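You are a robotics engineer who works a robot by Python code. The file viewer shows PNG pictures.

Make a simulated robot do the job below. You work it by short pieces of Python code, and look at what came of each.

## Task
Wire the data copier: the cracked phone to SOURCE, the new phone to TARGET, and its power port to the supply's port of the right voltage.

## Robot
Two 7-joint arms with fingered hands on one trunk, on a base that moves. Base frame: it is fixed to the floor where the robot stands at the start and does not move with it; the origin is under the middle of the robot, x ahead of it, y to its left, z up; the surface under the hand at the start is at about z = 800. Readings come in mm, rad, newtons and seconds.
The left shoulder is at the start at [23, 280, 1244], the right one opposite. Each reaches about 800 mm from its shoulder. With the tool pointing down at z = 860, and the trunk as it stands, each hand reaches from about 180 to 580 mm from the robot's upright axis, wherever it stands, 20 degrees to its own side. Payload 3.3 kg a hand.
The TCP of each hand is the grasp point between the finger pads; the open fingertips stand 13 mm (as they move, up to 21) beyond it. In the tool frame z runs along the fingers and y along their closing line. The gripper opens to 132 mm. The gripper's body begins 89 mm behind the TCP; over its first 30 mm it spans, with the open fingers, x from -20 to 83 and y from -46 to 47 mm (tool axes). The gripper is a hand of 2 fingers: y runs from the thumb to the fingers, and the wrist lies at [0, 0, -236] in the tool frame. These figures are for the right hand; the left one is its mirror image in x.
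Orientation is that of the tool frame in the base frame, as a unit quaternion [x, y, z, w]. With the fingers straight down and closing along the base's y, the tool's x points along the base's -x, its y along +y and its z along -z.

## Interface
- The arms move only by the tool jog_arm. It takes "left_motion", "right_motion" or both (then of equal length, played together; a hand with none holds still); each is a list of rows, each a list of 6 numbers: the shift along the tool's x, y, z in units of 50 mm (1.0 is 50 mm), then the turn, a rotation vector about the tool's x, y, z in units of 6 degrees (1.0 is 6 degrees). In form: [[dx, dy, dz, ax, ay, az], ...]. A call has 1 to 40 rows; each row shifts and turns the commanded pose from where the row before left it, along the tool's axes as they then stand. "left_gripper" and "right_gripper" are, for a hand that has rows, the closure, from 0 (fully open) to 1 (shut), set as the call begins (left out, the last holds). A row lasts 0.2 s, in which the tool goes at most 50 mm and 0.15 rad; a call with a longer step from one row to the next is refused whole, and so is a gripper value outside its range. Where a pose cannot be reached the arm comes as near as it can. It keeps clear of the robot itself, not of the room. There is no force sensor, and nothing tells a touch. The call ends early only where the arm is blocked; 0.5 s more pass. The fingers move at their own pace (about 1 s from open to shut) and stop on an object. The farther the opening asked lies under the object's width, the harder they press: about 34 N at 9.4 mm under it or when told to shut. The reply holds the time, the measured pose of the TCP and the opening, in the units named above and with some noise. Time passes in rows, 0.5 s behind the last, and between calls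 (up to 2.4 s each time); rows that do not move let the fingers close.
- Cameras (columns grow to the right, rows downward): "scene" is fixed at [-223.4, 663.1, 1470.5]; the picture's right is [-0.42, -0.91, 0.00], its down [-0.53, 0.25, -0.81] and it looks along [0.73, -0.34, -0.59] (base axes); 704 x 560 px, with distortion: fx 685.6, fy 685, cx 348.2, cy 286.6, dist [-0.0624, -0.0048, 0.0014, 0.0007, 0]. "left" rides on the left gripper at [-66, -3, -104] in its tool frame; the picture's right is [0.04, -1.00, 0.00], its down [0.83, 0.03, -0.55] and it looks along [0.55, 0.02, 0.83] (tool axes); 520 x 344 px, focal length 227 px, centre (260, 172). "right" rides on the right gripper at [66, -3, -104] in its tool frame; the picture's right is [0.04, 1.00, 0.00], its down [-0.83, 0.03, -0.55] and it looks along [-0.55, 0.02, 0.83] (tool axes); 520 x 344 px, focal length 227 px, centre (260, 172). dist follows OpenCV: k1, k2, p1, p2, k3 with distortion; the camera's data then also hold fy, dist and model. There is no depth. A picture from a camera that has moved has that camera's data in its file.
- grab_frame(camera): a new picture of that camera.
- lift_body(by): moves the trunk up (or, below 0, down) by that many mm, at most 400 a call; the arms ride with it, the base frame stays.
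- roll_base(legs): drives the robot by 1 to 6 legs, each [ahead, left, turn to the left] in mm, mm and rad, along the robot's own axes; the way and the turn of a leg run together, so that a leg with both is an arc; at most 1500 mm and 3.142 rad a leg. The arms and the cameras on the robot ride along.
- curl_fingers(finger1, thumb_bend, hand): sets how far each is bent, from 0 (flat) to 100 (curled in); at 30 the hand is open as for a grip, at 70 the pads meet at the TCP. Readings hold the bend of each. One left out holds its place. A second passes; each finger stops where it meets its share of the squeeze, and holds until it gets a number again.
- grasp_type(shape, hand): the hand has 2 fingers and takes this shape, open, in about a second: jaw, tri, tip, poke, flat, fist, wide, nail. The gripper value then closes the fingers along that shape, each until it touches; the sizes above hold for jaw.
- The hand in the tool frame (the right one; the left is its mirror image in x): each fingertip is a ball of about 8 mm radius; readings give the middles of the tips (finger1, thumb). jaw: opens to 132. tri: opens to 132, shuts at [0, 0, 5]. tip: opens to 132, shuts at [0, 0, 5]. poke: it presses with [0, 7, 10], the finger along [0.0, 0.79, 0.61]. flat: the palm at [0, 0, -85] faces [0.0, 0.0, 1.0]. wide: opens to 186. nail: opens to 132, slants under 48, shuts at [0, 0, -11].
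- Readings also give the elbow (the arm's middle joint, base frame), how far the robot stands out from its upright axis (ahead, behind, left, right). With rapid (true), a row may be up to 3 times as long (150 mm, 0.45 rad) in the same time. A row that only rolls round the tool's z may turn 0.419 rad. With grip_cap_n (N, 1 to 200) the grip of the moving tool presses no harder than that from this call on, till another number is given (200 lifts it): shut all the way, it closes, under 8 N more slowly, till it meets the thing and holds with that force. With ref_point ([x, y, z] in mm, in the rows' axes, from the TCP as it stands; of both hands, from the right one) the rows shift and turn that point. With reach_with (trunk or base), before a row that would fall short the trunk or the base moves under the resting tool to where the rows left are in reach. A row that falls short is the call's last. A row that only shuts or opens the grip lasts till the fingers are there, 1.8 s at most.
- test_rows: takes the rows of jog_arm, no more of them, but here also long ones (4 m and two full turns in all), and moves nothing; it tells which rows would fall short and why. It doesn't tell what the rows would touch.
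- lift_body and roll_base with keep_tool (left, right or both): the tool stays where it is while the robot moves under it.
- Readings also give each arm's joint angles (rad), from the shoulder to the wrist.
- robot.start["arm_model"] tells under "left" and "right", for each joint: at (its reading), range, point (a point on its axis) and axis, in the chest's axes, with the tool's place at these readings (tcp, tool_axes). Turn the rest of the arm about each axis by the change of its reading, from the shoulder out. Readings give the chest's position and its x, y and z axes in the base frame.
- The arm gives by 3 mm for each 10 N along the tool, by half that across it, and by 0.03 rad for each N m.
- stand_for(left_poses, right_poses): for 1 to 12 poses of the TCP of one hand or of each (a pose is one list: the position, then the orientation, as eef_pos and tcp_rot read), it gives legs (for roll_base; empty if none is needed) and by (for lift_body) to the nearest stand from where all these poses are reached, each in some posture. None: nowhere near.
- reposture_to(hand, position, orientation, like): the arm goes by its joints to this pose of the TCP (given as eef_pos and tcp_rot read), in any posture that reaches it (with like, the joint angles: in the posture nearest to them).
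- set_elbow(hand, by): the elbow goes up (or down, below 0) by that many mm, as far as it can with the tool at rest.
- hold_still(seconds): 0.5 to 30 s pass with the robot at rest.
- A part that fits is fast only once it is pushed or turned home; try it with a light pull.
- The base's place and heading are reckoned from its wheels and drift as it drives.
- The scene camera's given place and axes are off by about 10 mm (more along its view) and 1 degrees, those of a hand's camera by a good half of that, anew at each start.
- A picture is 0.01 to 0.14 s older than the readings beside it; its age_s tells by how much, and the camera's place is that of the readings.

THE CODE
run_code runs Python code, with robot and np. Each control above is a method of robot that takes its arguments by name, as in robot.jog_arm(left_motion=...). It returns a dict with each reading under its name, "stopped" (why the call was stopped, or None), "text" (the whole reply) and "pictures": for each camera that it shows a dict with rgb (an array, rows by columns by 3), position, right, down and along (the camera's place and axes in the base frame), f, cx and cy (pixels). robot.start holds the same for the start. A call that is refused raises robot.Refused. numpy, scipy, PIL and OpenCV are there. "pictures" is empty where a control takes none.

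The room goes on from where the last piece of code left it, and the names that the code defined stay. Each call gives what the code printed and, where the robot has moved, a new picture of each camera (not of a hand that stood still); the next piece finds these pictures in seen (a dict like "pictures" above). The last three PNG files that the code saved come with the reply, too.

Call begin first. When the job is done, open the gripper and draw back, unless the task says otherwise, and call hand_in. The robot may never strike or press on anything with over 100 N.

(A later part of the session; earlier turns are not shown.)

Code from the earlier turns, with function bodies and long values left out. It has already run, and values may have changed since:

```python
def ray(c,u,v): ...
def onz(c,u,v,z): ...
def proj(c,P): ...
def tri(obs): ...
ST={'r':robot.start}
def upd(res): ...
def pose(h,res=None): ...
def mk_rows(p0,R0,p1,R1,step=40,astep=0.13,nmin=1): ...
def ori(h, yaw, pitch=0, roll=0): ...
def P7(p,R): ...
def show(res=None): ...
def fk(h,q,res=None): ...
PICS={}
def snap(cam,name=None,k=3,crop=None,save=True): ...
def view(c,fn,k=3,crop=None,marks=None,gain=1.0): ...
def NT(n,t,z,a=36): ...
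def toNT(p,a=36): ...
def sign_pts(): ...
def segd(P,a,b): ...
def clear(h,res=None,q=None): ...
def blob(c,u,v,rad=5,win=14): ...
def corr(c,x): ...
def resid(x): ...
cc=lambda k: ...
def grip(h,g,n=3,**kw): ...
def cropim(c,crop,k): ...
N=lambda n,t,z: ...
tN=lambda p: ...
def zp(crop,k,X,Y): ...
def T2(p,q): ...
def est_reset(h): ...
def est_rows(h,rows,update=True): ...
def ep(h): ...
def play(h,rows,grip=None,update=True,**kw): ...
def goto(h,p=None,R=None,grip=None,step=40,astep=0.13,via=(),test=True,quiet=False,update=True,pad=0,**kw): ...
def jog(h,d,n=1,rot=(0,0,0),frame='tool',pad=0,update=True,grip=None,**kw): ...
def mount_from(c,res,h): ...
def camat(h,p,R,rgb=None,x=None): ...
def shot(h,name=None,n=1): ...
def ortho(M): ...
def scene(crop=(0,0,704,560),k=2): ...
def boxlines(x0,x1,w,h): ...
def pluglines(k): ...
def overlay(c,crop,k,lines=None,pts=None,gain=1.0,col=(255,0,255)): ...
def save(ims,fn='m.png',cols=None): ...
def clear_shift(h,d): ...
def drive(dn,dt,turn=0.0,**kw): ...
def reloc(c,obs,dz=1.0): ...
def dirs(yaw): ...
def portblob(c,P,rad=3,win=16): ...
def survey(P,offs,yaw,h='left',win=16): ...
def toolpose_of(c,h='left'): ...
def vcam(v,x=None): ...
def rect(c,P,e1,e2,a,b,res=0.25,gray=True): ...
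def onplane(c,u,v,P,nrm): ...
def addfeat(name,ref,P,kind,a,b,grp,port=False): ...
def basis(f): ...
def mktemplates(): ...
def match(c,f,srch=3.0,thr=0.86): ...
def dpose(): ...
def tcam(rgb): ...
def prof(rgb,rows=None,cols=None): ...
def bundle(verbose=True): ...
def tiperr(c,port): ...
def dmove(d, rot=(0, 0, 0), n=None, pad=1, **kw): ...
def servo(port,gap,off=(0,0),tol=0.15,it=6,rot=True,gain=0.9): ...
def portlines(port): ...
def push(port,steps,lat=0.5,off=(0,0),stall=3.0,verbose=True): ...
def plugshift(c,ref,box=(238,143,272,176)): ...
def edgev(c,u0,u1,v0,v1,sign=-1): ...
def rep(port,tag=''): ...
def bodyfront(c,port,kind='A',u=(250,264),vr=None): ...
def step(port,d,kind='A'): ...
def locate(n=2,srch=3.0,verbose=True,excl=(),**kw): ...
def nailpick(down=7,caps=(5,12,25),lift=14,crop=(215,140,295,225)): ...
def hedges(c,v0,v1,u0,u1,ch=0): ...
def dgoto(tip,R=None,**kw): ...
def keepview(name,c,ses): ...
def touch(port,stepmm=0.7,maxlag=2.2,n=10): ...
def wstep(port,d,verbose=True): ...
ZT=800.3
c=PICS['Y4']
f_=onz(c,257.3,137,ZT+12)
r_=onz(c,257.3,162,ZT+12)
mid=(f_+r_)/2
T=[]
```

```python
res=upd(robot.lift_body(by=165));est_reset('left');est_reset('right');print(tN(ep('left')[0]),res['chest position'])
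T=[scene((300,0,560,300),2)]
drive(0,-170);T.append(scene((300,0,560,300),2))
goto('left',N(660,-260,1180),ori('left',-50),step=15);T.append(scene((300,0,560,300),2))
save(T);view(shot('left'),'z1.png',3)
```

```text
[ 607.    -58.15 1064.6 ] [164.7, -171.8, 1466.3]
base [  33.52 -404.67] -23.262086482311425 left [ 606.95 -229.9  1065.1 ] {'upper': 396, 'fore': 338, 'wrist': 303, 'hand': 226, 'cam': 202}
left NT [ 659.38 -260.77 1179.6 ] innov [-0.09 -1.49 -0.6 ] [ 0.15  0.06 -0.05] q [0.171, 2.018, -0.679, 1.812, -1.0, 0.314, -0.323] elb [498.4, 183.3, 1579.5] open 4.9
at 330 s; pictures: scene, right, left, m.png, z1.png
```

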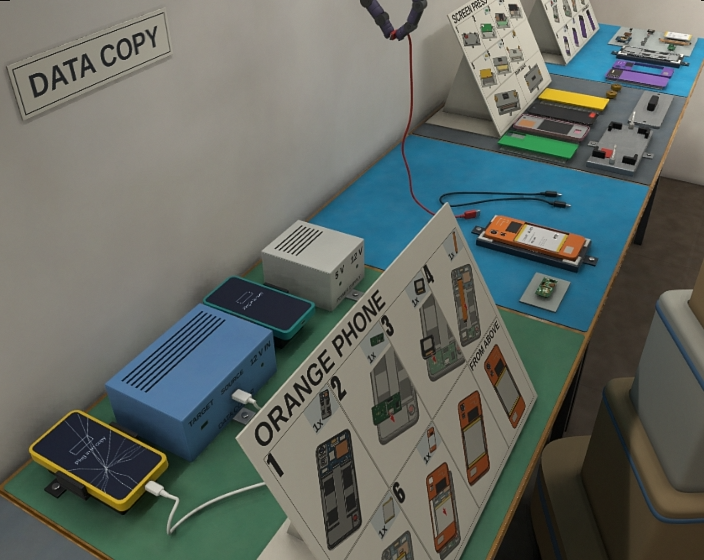

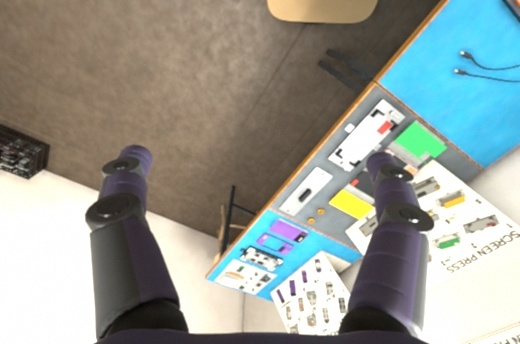

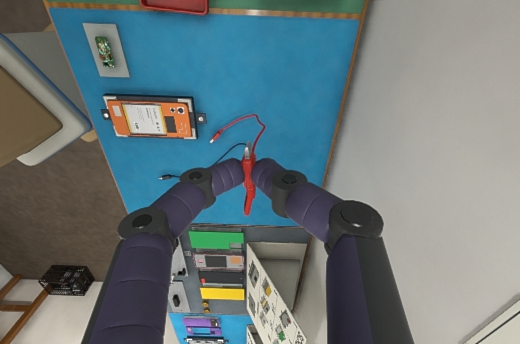

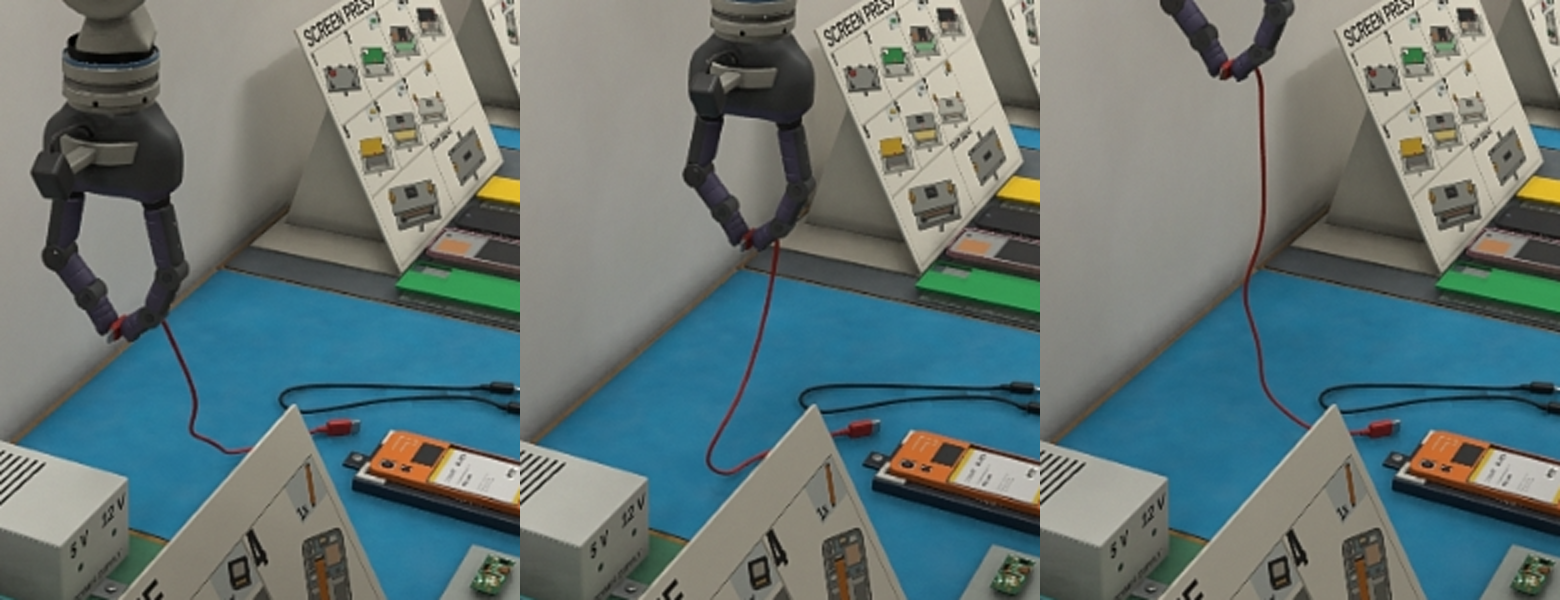

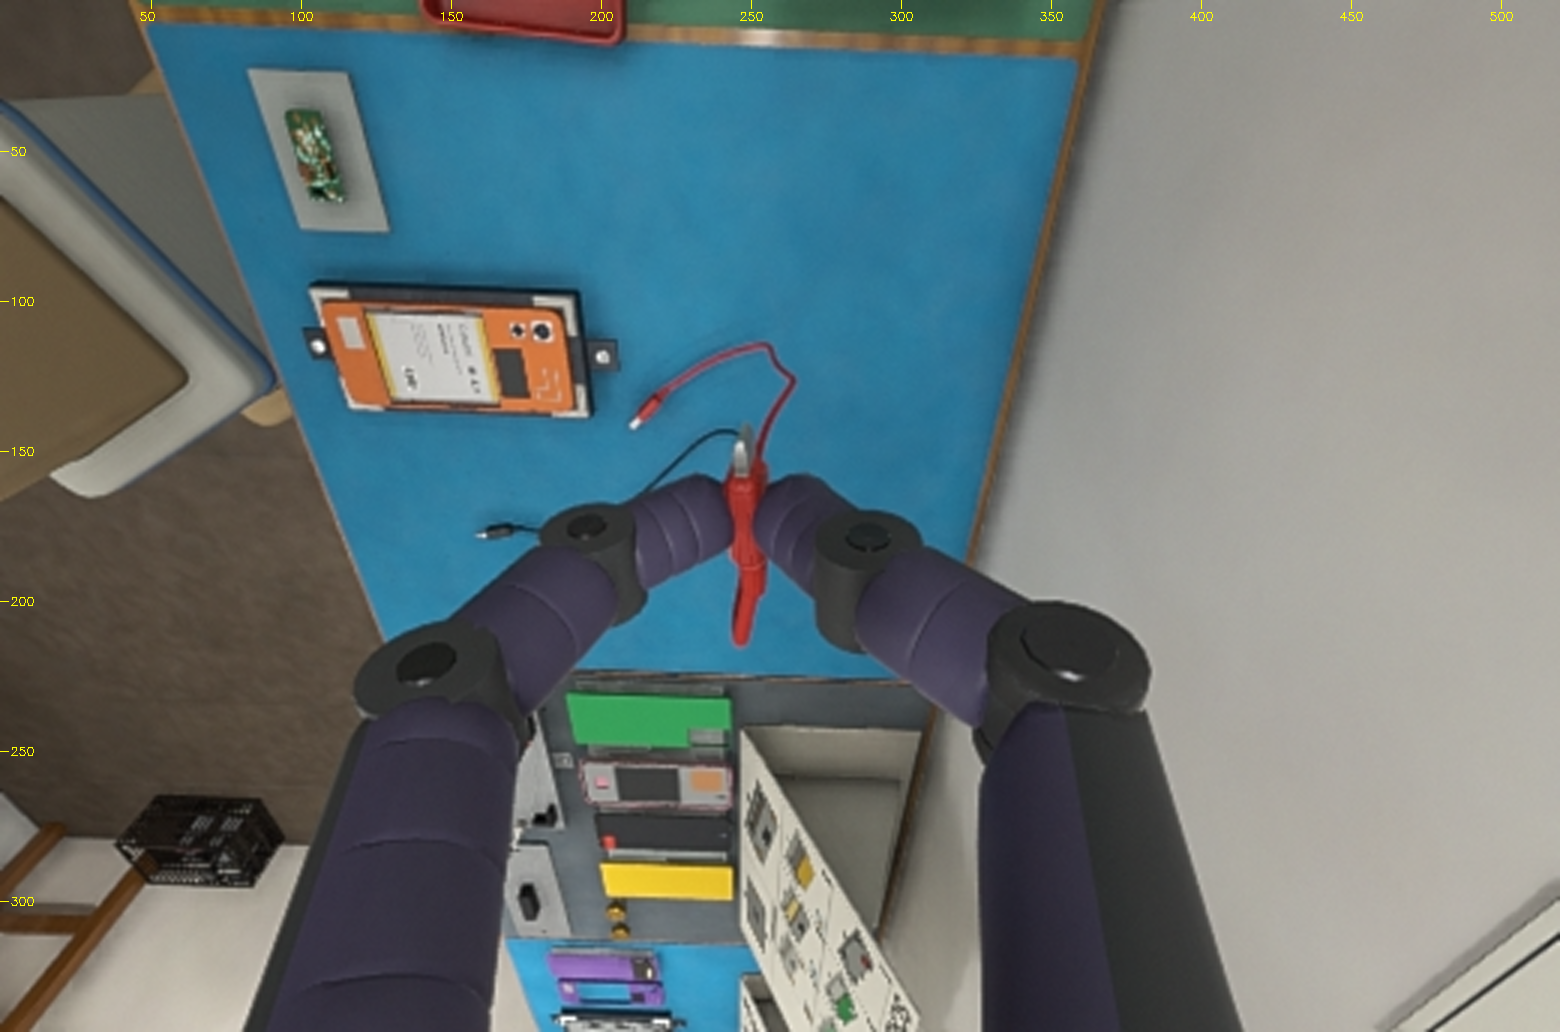

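```python
T=[]
for y in [-10,30,70]:
    goto('left',None,ori('left',y),astep=0.1,pad=3);T.append(scene((400,170,520,250),4.3))
save(T);view(shot('left'),'z1.png',3)
```

```text
left NT [ 659.14 -260.4  1180.48] innov [-0.73  0.3   1.6 ] [-0.34  0.03  0.02] q [0.265, 1.965, -0.689, 1.789, -1.096, 0.29, 0.335] elb [494.2, 193.2, 1563.7] open 4.7
left NT [ 659.01 -260.48 1181.13] innov [-0.13 -0.27  1.22] [0.05 0.25 0.13] q [0.346, 1.918, -0.688, 1.777, -1.192, 0.253, 1.012] elb [493.8, 194.7, 1550.1] open 4.7
left NT [ 658.75 -260.25 1181.06] innov [-0.66  0.07 -0.13] [ 0.07 -0.09 -0.27] q [0.405, 1.904, -0.721, 1.778, -1.216, 0.239, 1.695] elb [491.8, 200.4, 1547.1] open 4.6
at 337 s; pictures: scene, left, m.png, z1.png
```

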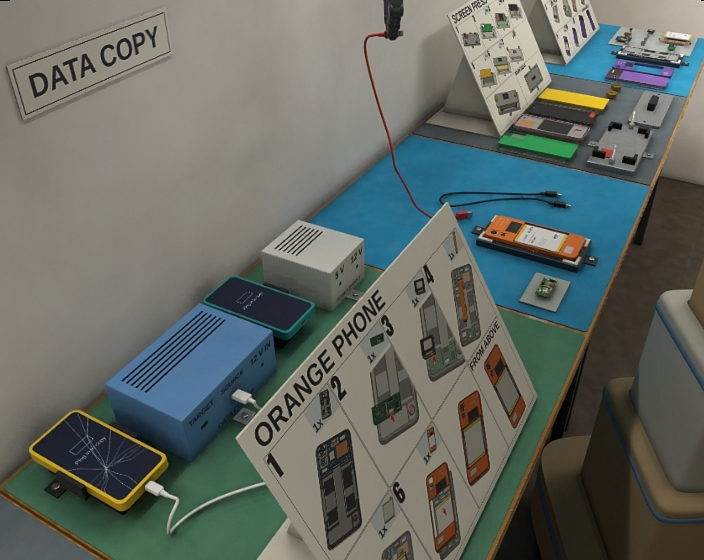

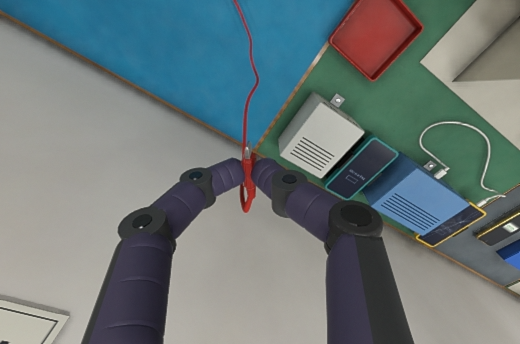

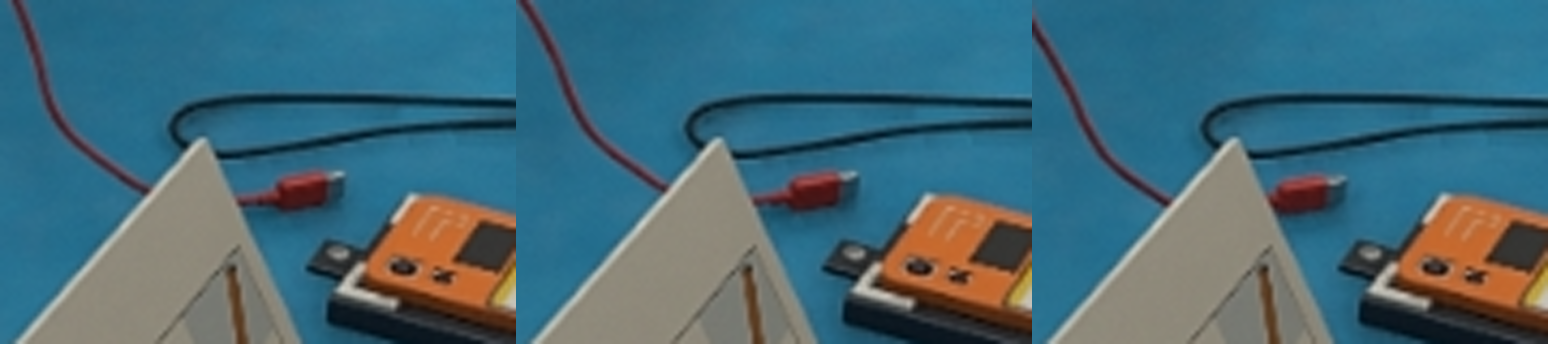

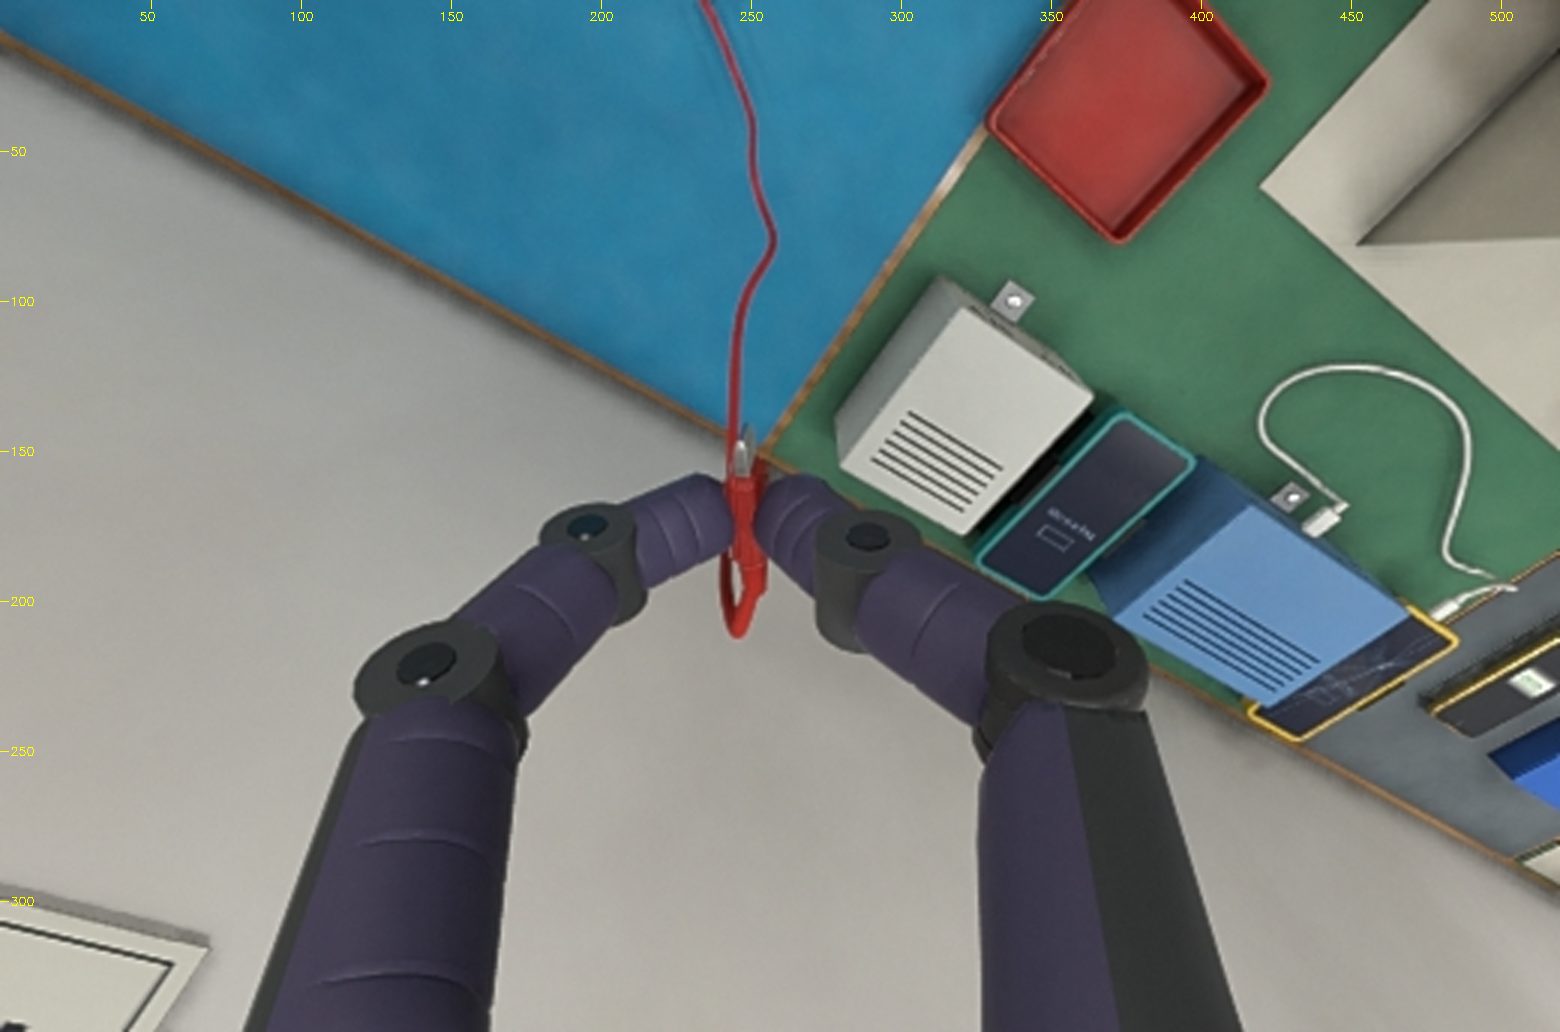

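```python
T=[]
for tgt,y in [(N(670,-290,1260),50),(N(670,-310,1350),35)]:
    goto('left',tgt,ori('left',y),step=10,astep=0.05,pad=5);T.append(scene((340,60,520,260),4))
save(T);view(shot('left'),'z1.png',3)
```

```text
left NT [ 669.91 -290.05 1259.48] innov [-0.09 -0.18 -1.  ] [-0.15  0.06  0.31] q [0.094, 2.093, -0.363, 1.723, -1.234, 0.476, 1.398] elb [501.0, 169.2, 1604.8] open 4.7
left NT [ 669.53 -309.45 1350.31] innov [-1.35  0.34  0.6 ] [-0.03  0.11  0.02] q [-0.023, 2.363, -0.281, 1.613, -1.216, 0.778, 1.098] elb [502.4, 117.2, 1669.2] open 4.7
at 344 s; pictures: scene, left, m.png, z1.png
```

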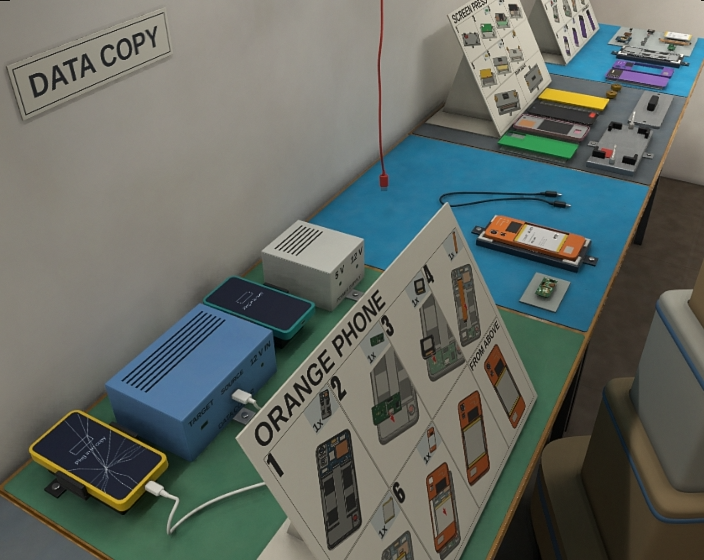

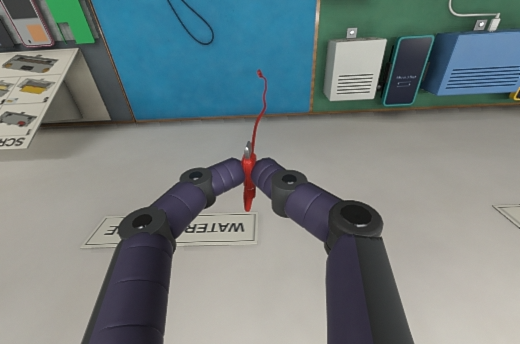

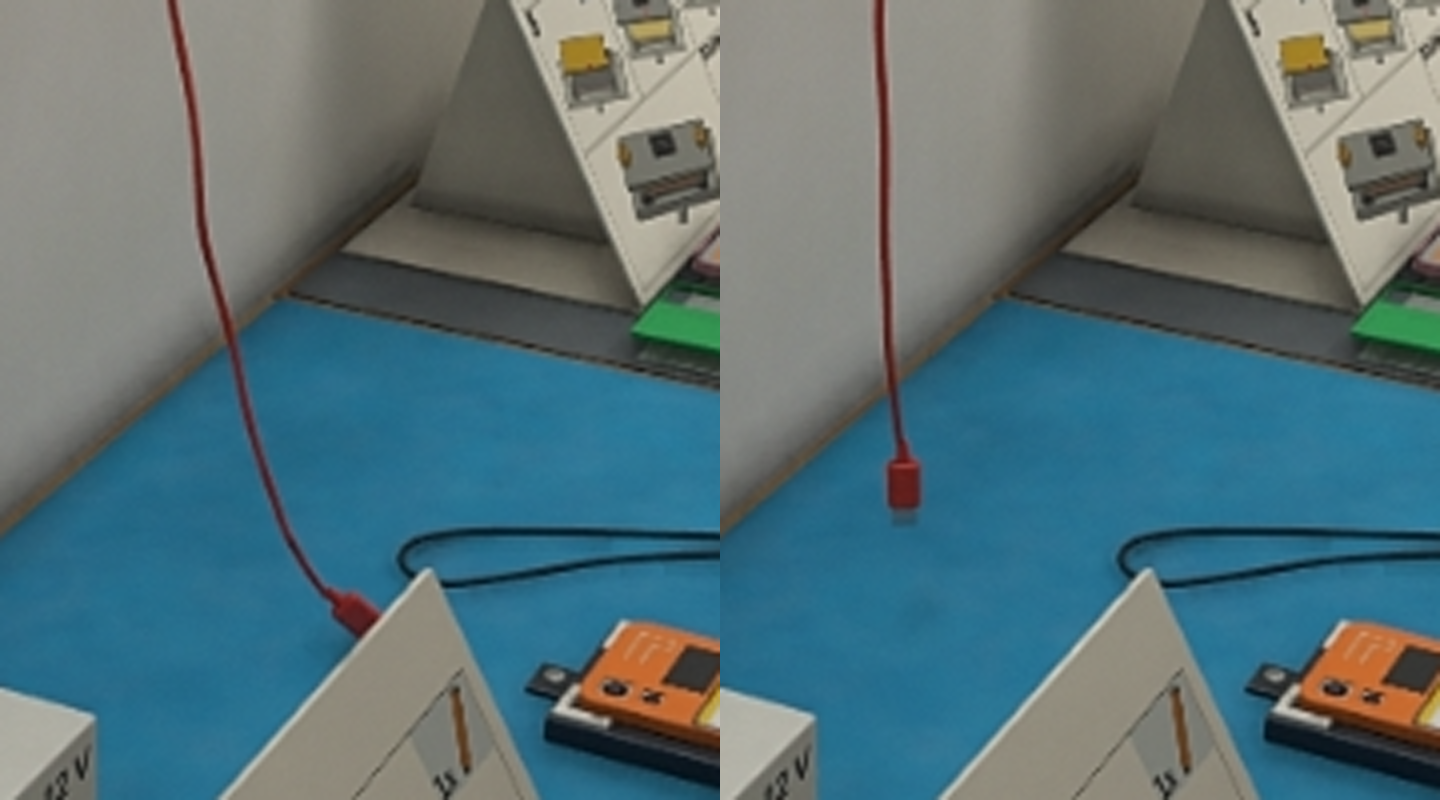

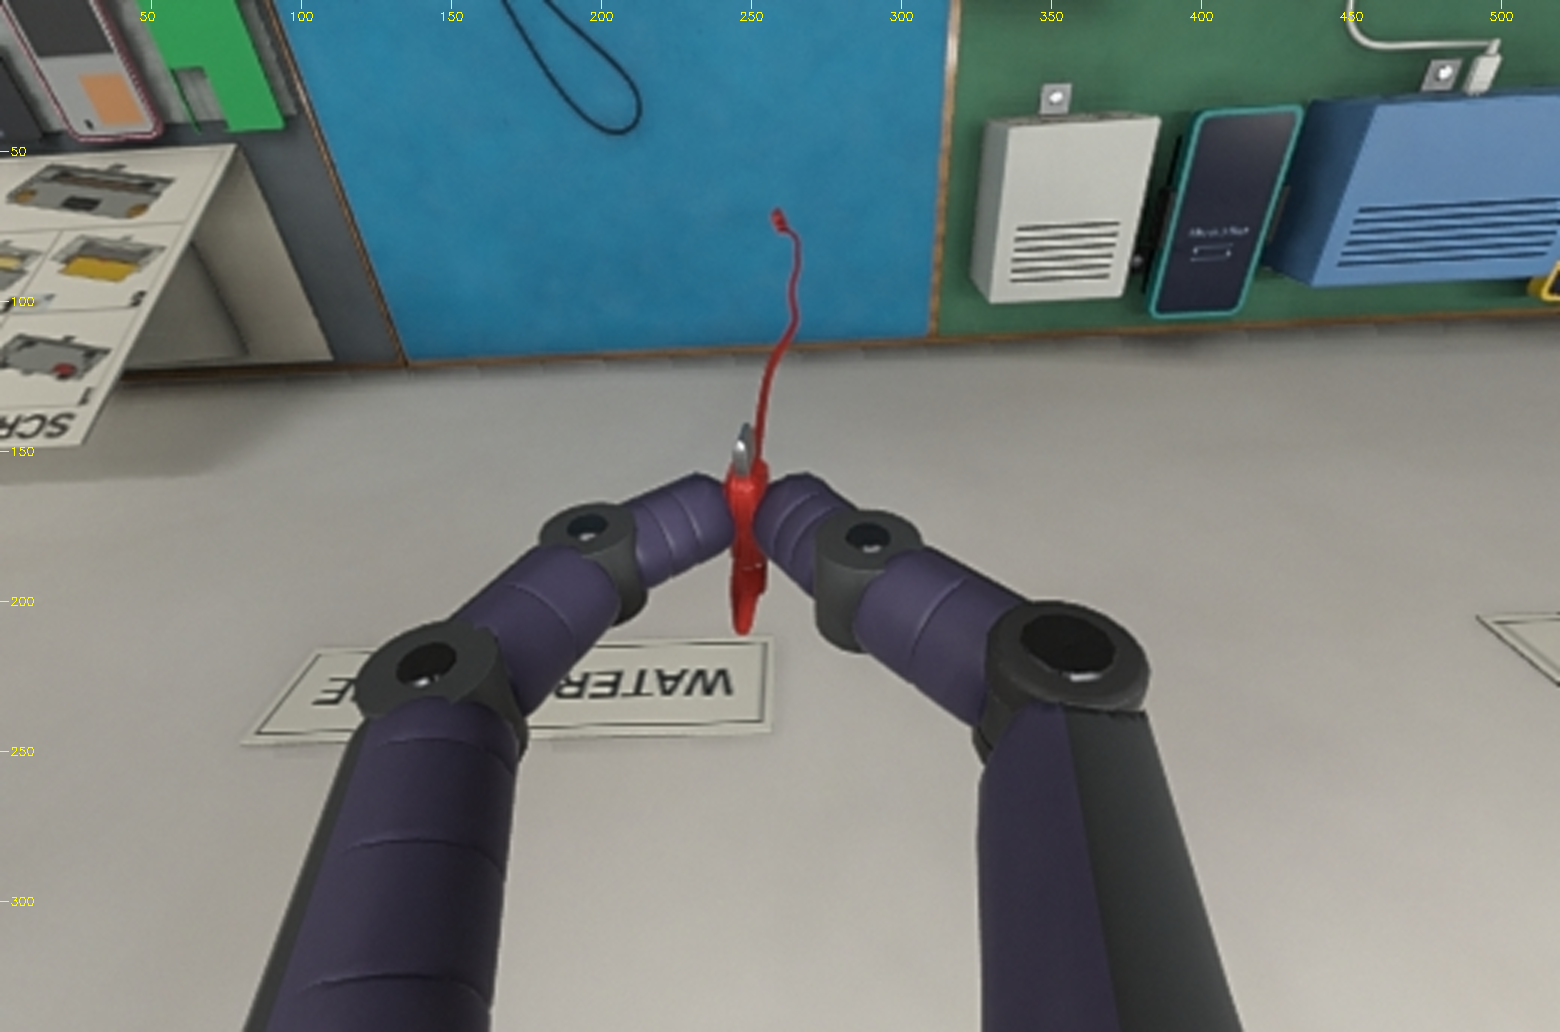

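```python
sc_=robot.grab_frame(camera='scene')['pictures']['scene'];c=shot('left')
P,e=tri([(sc_,385.5,190.5),(c,259,71.5)]);print(tN(P),e,tN(ep('left')[0]))
goto('left',N(585,-425,1335),None,step=8,pad=10);T=[scene((380,90,540,260),3)]
for tgt in [N(585,-410,1290),N(585,-360,1250)]:
    goto('left',tgt,None,step=6,pad=2);T.append(scene((380,90,540,260),3))
save(T)
```

```text
[ 692.48 -317.77  884.58] [4.47, 4.47] [ 669.53 -309.45 1350.31]
left NT [ 584.68 -424.77 1334.18] innov [-0.63  0.01 -1.3 ] [-0.02  0.07  0.01] q [-0.173, 2.377, 0.154, 1.943, -1.14, 0.693, 1.686] elb [527.6, 93.7, 1672.4] open 4.7
left NT [ 585.03 -409.83 1290.26] innov [-0.16  0.37  0.6 ] [-0.01  0.04  0.01] q [-0.188, 2.278, 0.101, 2.028, -1.105, 0.55, 1.716] elb [532.1, 114.4, 1651.7] open 4.7
left NT [ 584.79 -360.6  1249.72] innov [ 0.43 -1.54 -0.7 ] [-0.08 -0.12  0.01] q [-0.012, 2.128, -0.126, 2.135, -1.14, 0.393, 1.637] elb [515.8, 153.9, 1615.0] open 4.7
at 356 s; pictures: scene, left, m.png
```

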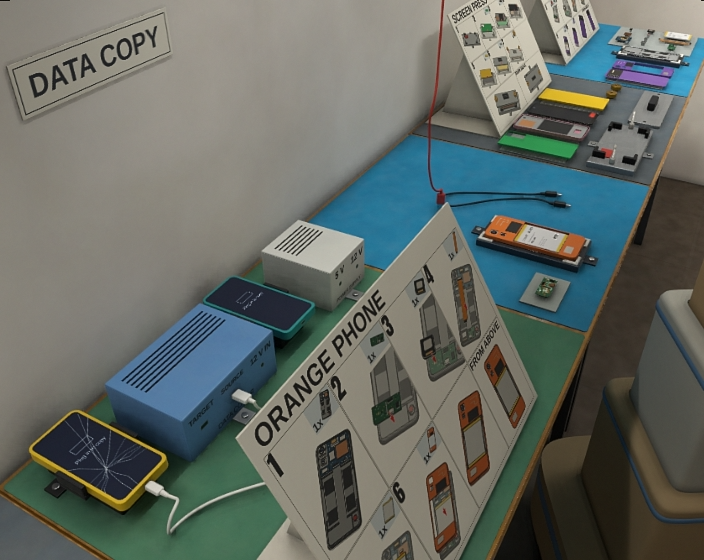

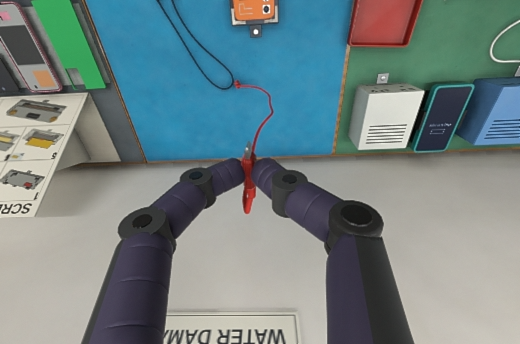

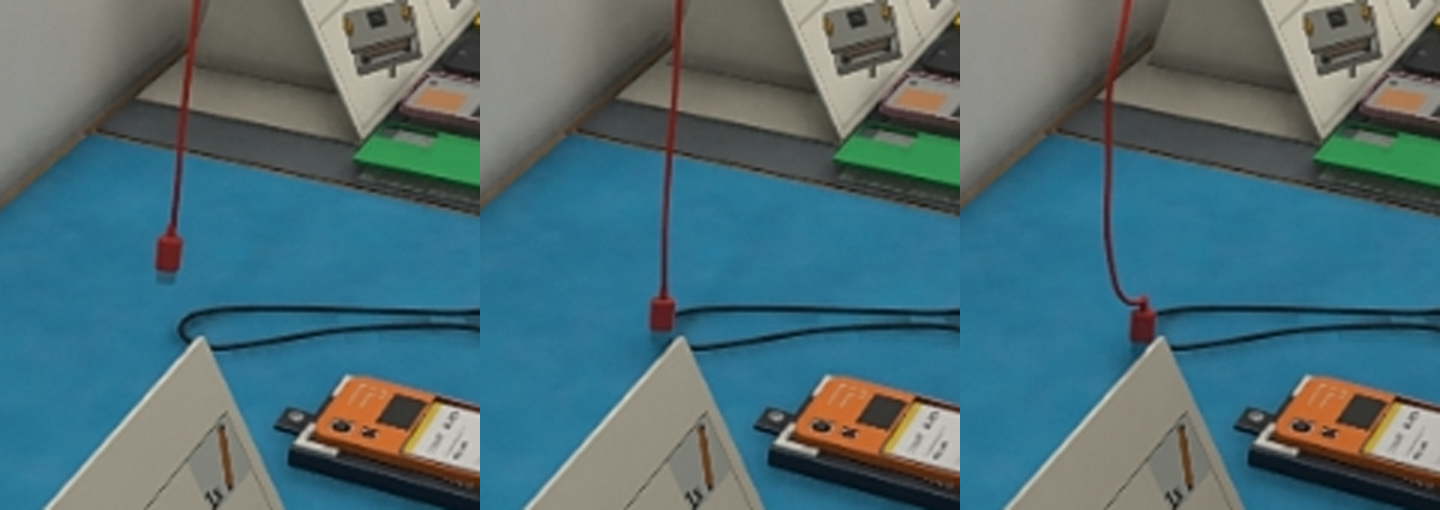

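```python
T=[]
drive(0,70);T.append(scene((360,120,520,290),3))
goto('left',N(590,-260,1215),None,step=8,pad=2);T.append(scene((360,120,520,290),3))
save(T);save([overlay(shot('left'),(120,20,380,220),6)],'m2.png')
```

```text
base [  35.16 -338.32] -23.433973820850667 left [ 584.62 -289.81 1248.4 ] {'upper': 402, 'fore': 487, 'wrist': 467, 'hand': 356, 'cam': 375}
left NT [ 590.69 -260.25 1215.21] innov [1.34 0.36 0.4 ] [ 0.03 -0.11  0.  ] q [0.108, 2.053, -0.342, 2.145, -1.122, 0.281, 1.55] elb [465.9, 230.0, 1593.2] open 4.8
at 359 s; pictures: scene, right, left, m.png, m2.png
```

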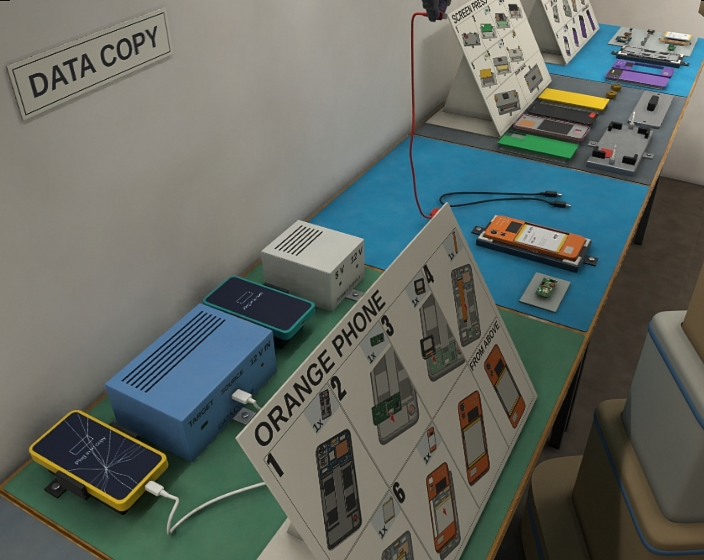

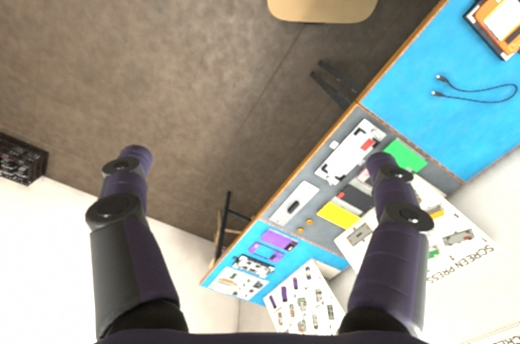

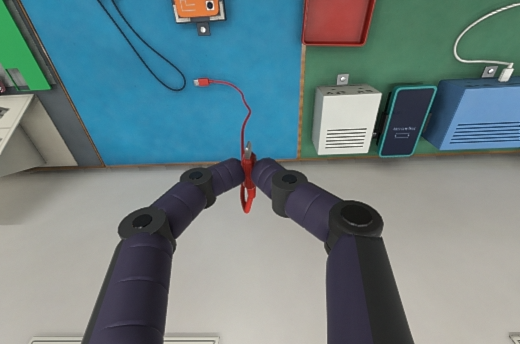

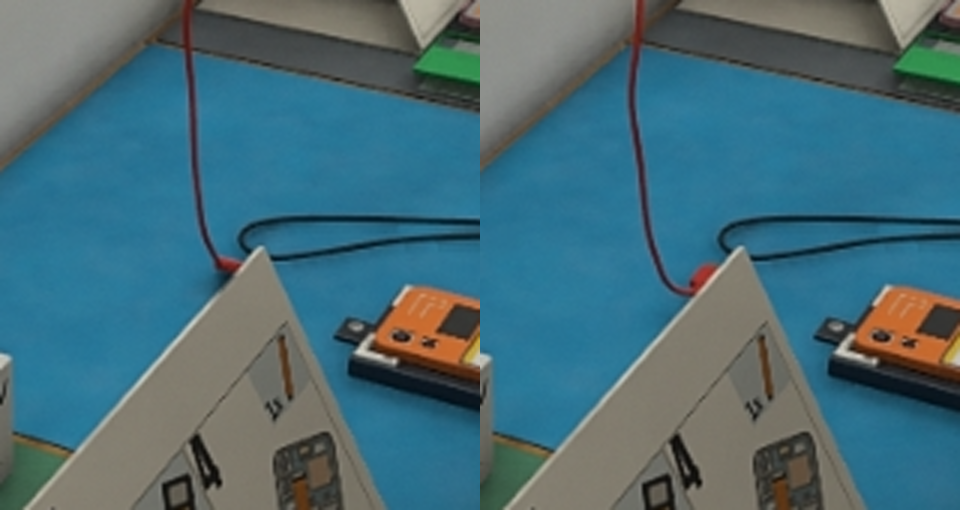

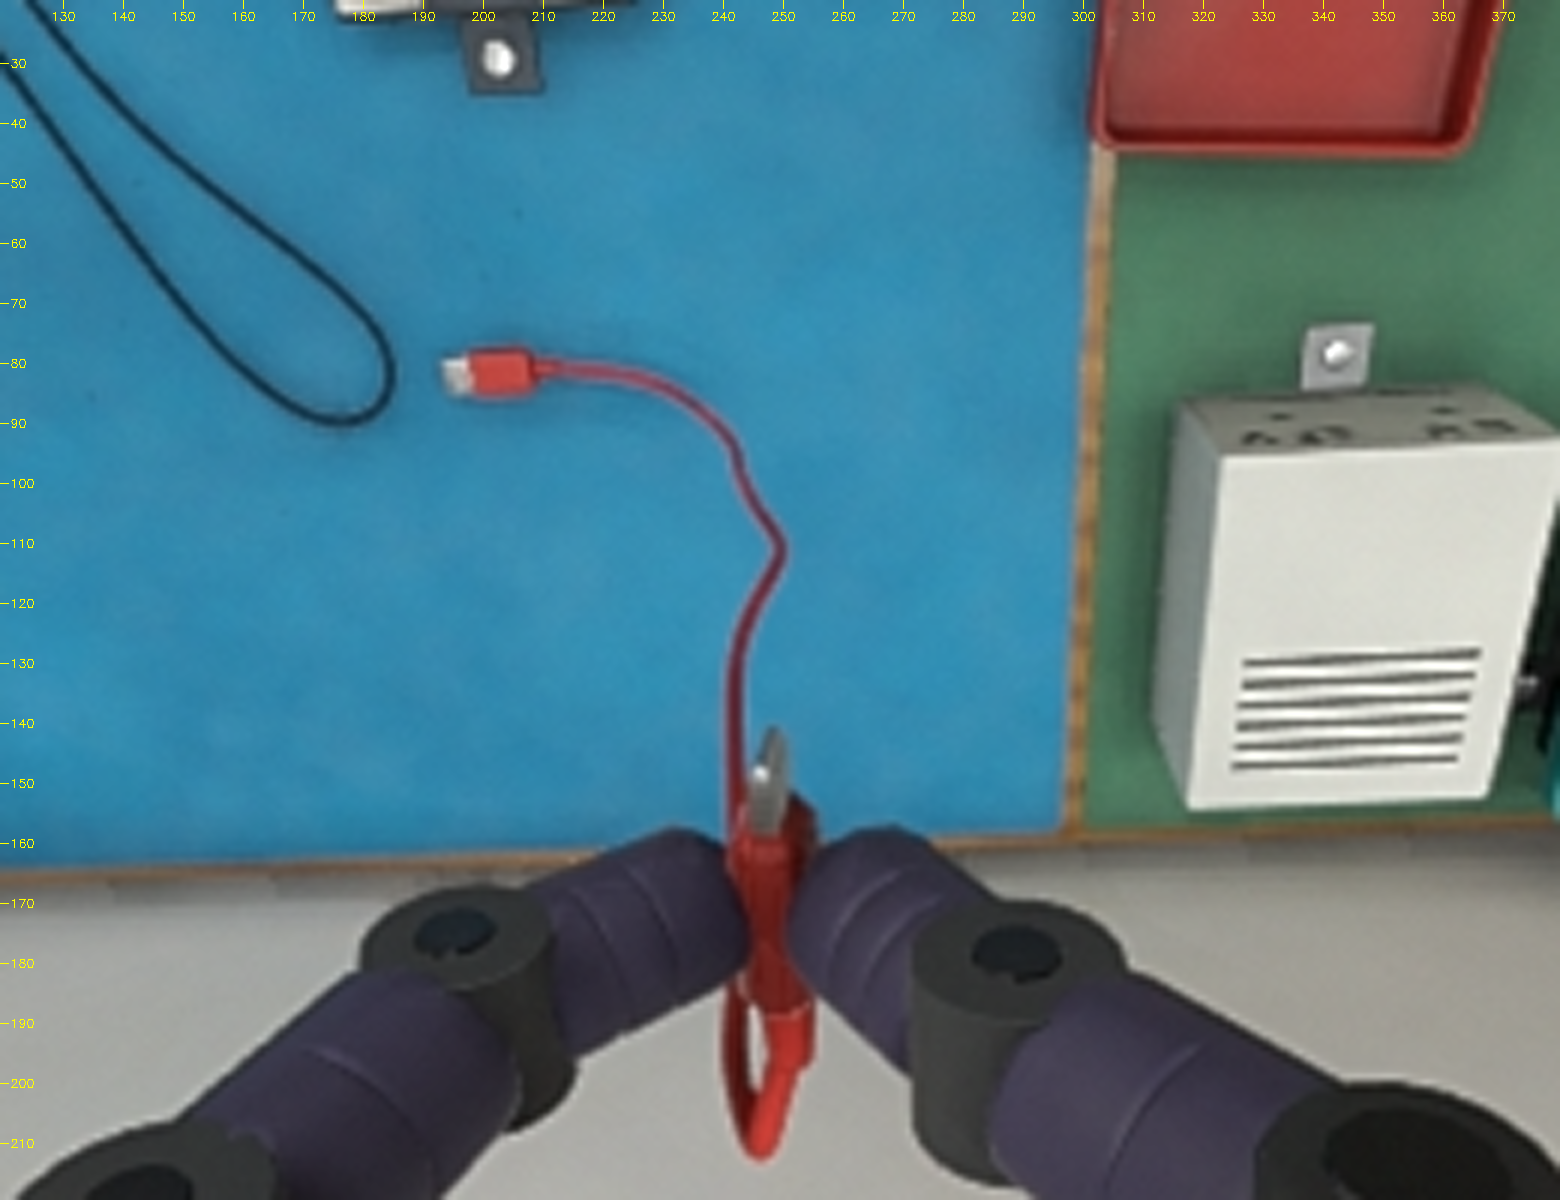

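```python
def lift(by,**kw):
    res=upd(robot.lift_body(by=by,**kw));est_reset('left');est_reset('right');print('lift',tN(ep('left')[0]),res['chest position'][2],res['left_joint angles'],clear('left'))
T=[]
lift(-80);drive(0,70);lift(-80);T.append(scene((280,100,520,380),2.1))
goto('left',N(608,-140,990),ori('left',-55),step=10,astep=0.1);print(clear('left'))
drive(0,90);T.append(scene((280,100,520,380),2.1))
goto('left',N(600,-20,900),ori('left',-55),step=10);print(clear('left'));T.append(scene((280,100,520,380),2.1))
save(T);view(shot('left'),'z1.png',3)
```

```text
lift [ 591.74 -260.55 1136.4 ] 1386.3 [0.197, 1.937, -0.3, 2.133, -1.297, 0.25, 1.525] {'upper': 319, 'fore': 361, 'wrist': 365, 'hand': 272, 'cam': 282}
base [  33.58 -262.34] -23.548565379876834 left [ 591.35 -190.67 1135.6 ] {'upper': 298, 'fore': 348, 'wrist': 326, 'hand': 220, 'cam': 228}
lift [ 589.84 -188.99 1056.2 ] 1307.7 [0.258, 1.883, -0.302, 2.129, -1.372, 0.23, 1.517] {'upper': 218, 'fore': 263, 'wrist': 265, 'hand': 183, 'cam': 183}
left NT [ 609.15 -140.89  989.43] innov [ 1.79 -0.08 -0.7 ] [-0.05 -0.1   0.08] q [0.188, 1.99, -0.726, 2.04, -0.925, 0.148, -0.223] elb [419.5, 301.3, 1414.9] open 4.9
{'upper': 226, 'fore': 232, 'wrist': 204, 'hand': 148, 'cam': 135}
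base [  33.45 -173.05] -23.663156938902997 left [609.08 -49.33 990.  ] {'upper': 214, 'fore': 203, 'wrist': 169, 'hand': 103, 'cam': 124}
left NT [600.01 -20.15 900.18] innov [ 0.16 -0.19  0.3 ] [-0.1   0.05 -0.18] q [0.122, 1.822, -0.951, 1.93, -0.71, -0.021, -0.347] elb [379.5, 388.0, 1359.7] open 4.9
{'upper': 193, 'fore': 134, 'wrist': 108, 'hand': 91, 'cam': 130}
at 372 s; pictures: scene, right, left, m.png, z1.png
```

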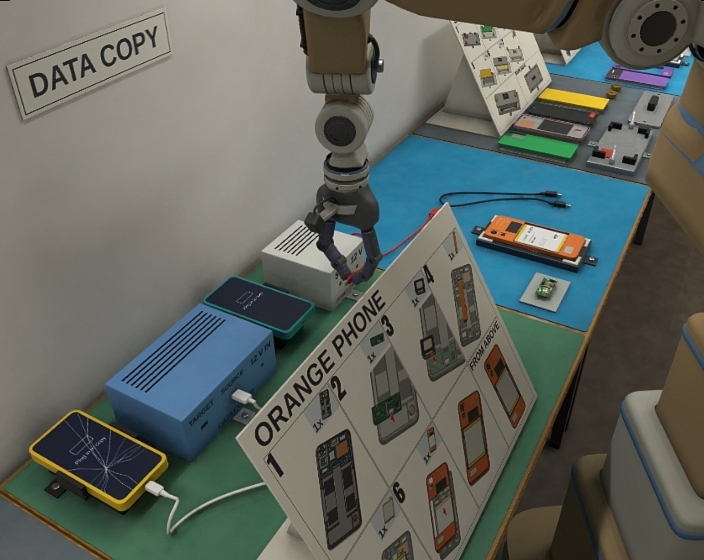

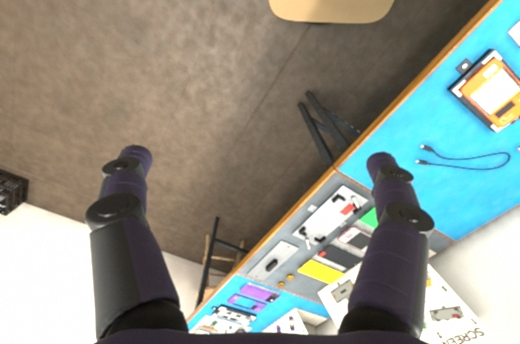

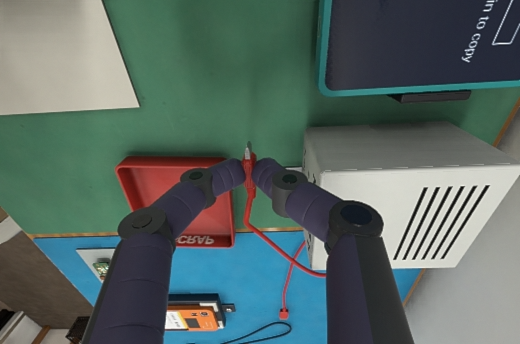

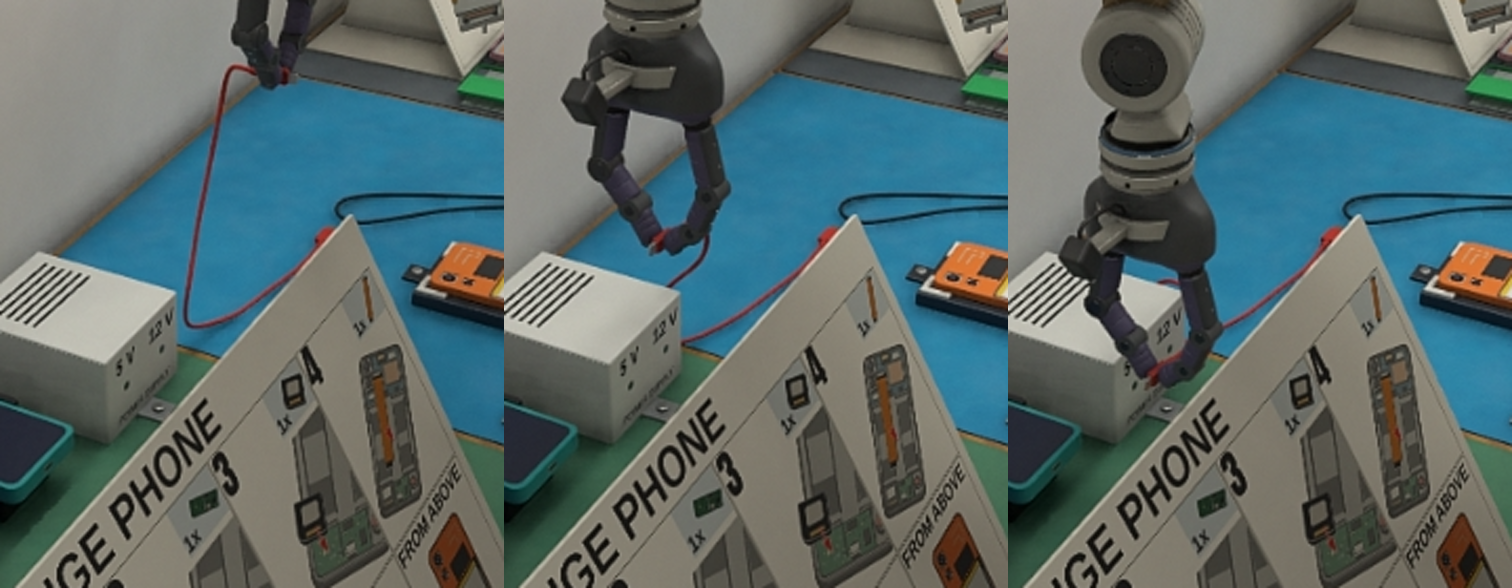

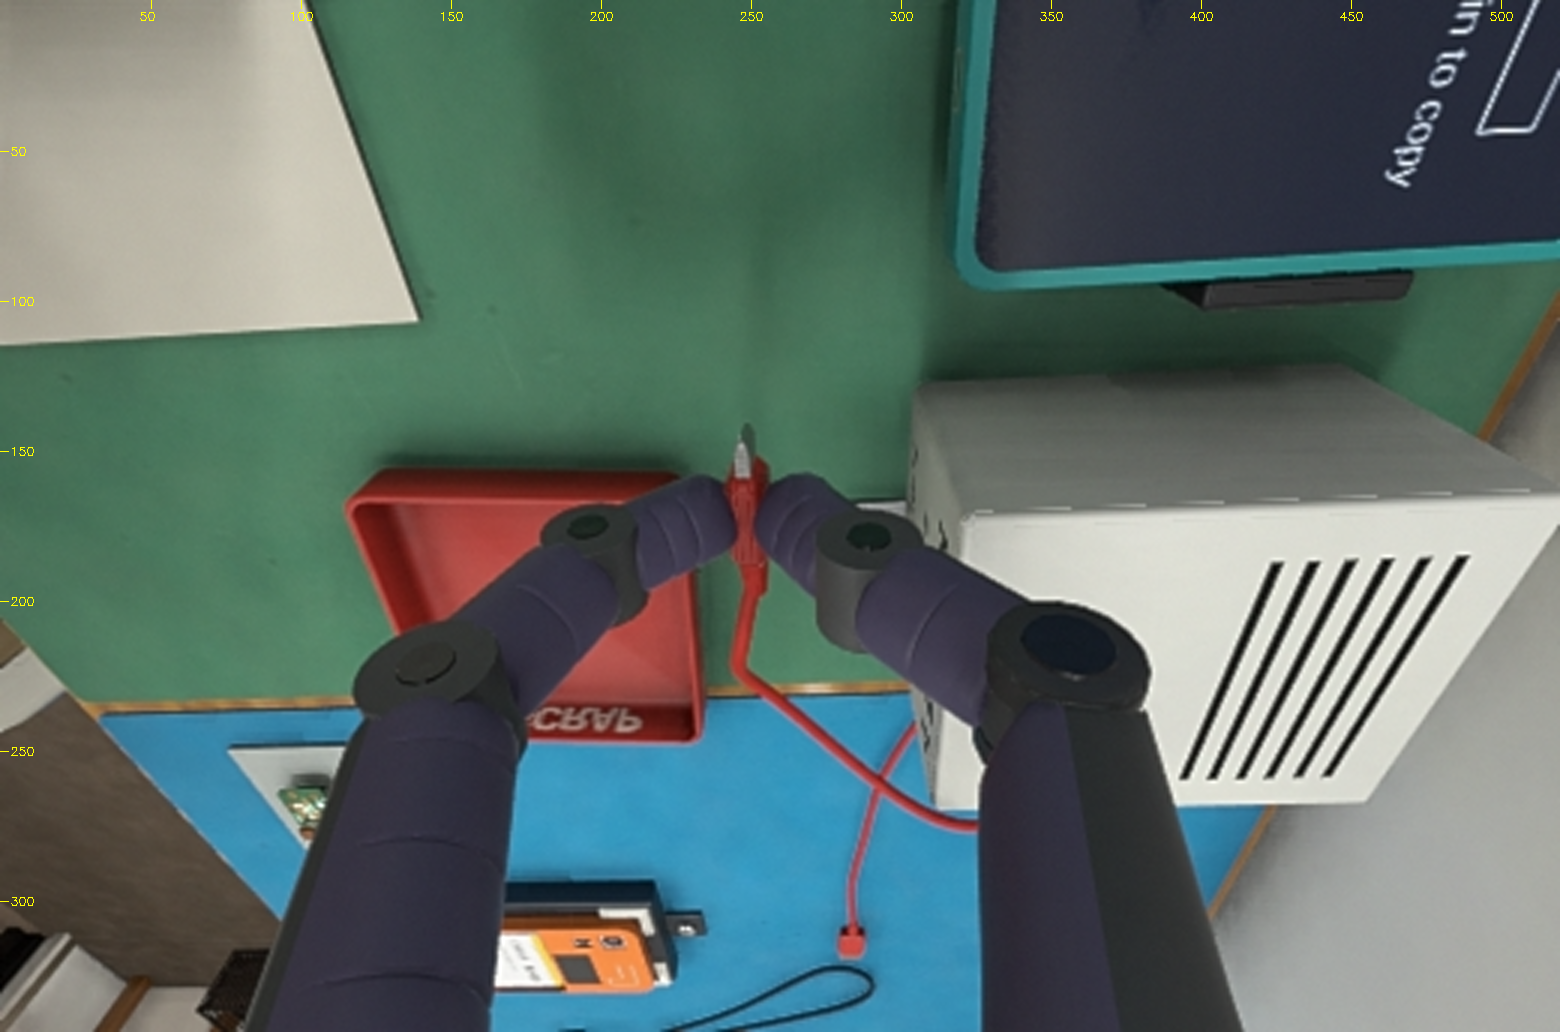

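```python
goto('left',N(580,45,880),ori('left',-80),step=8,astep=0.08);print(clear('left'))
T=[scene((280,150,520,380),2.5)]
goto('left',N(578,45,815),ori('left',-100),step=8,astep=0.08);print(clear('left'))
a=shot('left');grip('left',0.72,5);b=shot('left');jog('left',[0,0,-30],3);c=shot('left','Y5');T.append(scene((280,150,520,380),2.5))
save(T);save([overlay(x,(190,100,320,230),4) for x in (a,b,c)],'m2.png')
```

```text
left NT [580.67  44.99 879.79] innov [ 1.04  0.72 -0.4 ] [ 0.25 -0.06  0.14] q [0.038, 1.895, -1.237, 1.943, -0.346, -0.03, -0.867] elb [376.0, 383.6, 1376.8] open 4.9
{'upper': 200, 'fore': 104, 'wrist': 80, 'hand': 70, 'cam': 147}
left NT [577.87  44.26 815.24] innov [ 0.68 -1.43  0.5 ] [-0.09 -0.07 -0.14] q [-0.023, 1.681, -1.211, 1.763, -0.326, -0.072, -1.274] elb [380.0, 390.5, 1311.7] open 4.9
{'upper': 166, 'fore': 70, 'wrist': 73, 'hand': 71, 'cam': 195}
grip 0.72 open 35.5 [[-0.5, 26.4, 5.9], [0.2, -27.4, 5.6]] [59.0, 59.0]
at 380 s; pictures: scene, left, m.png, m2.png
```

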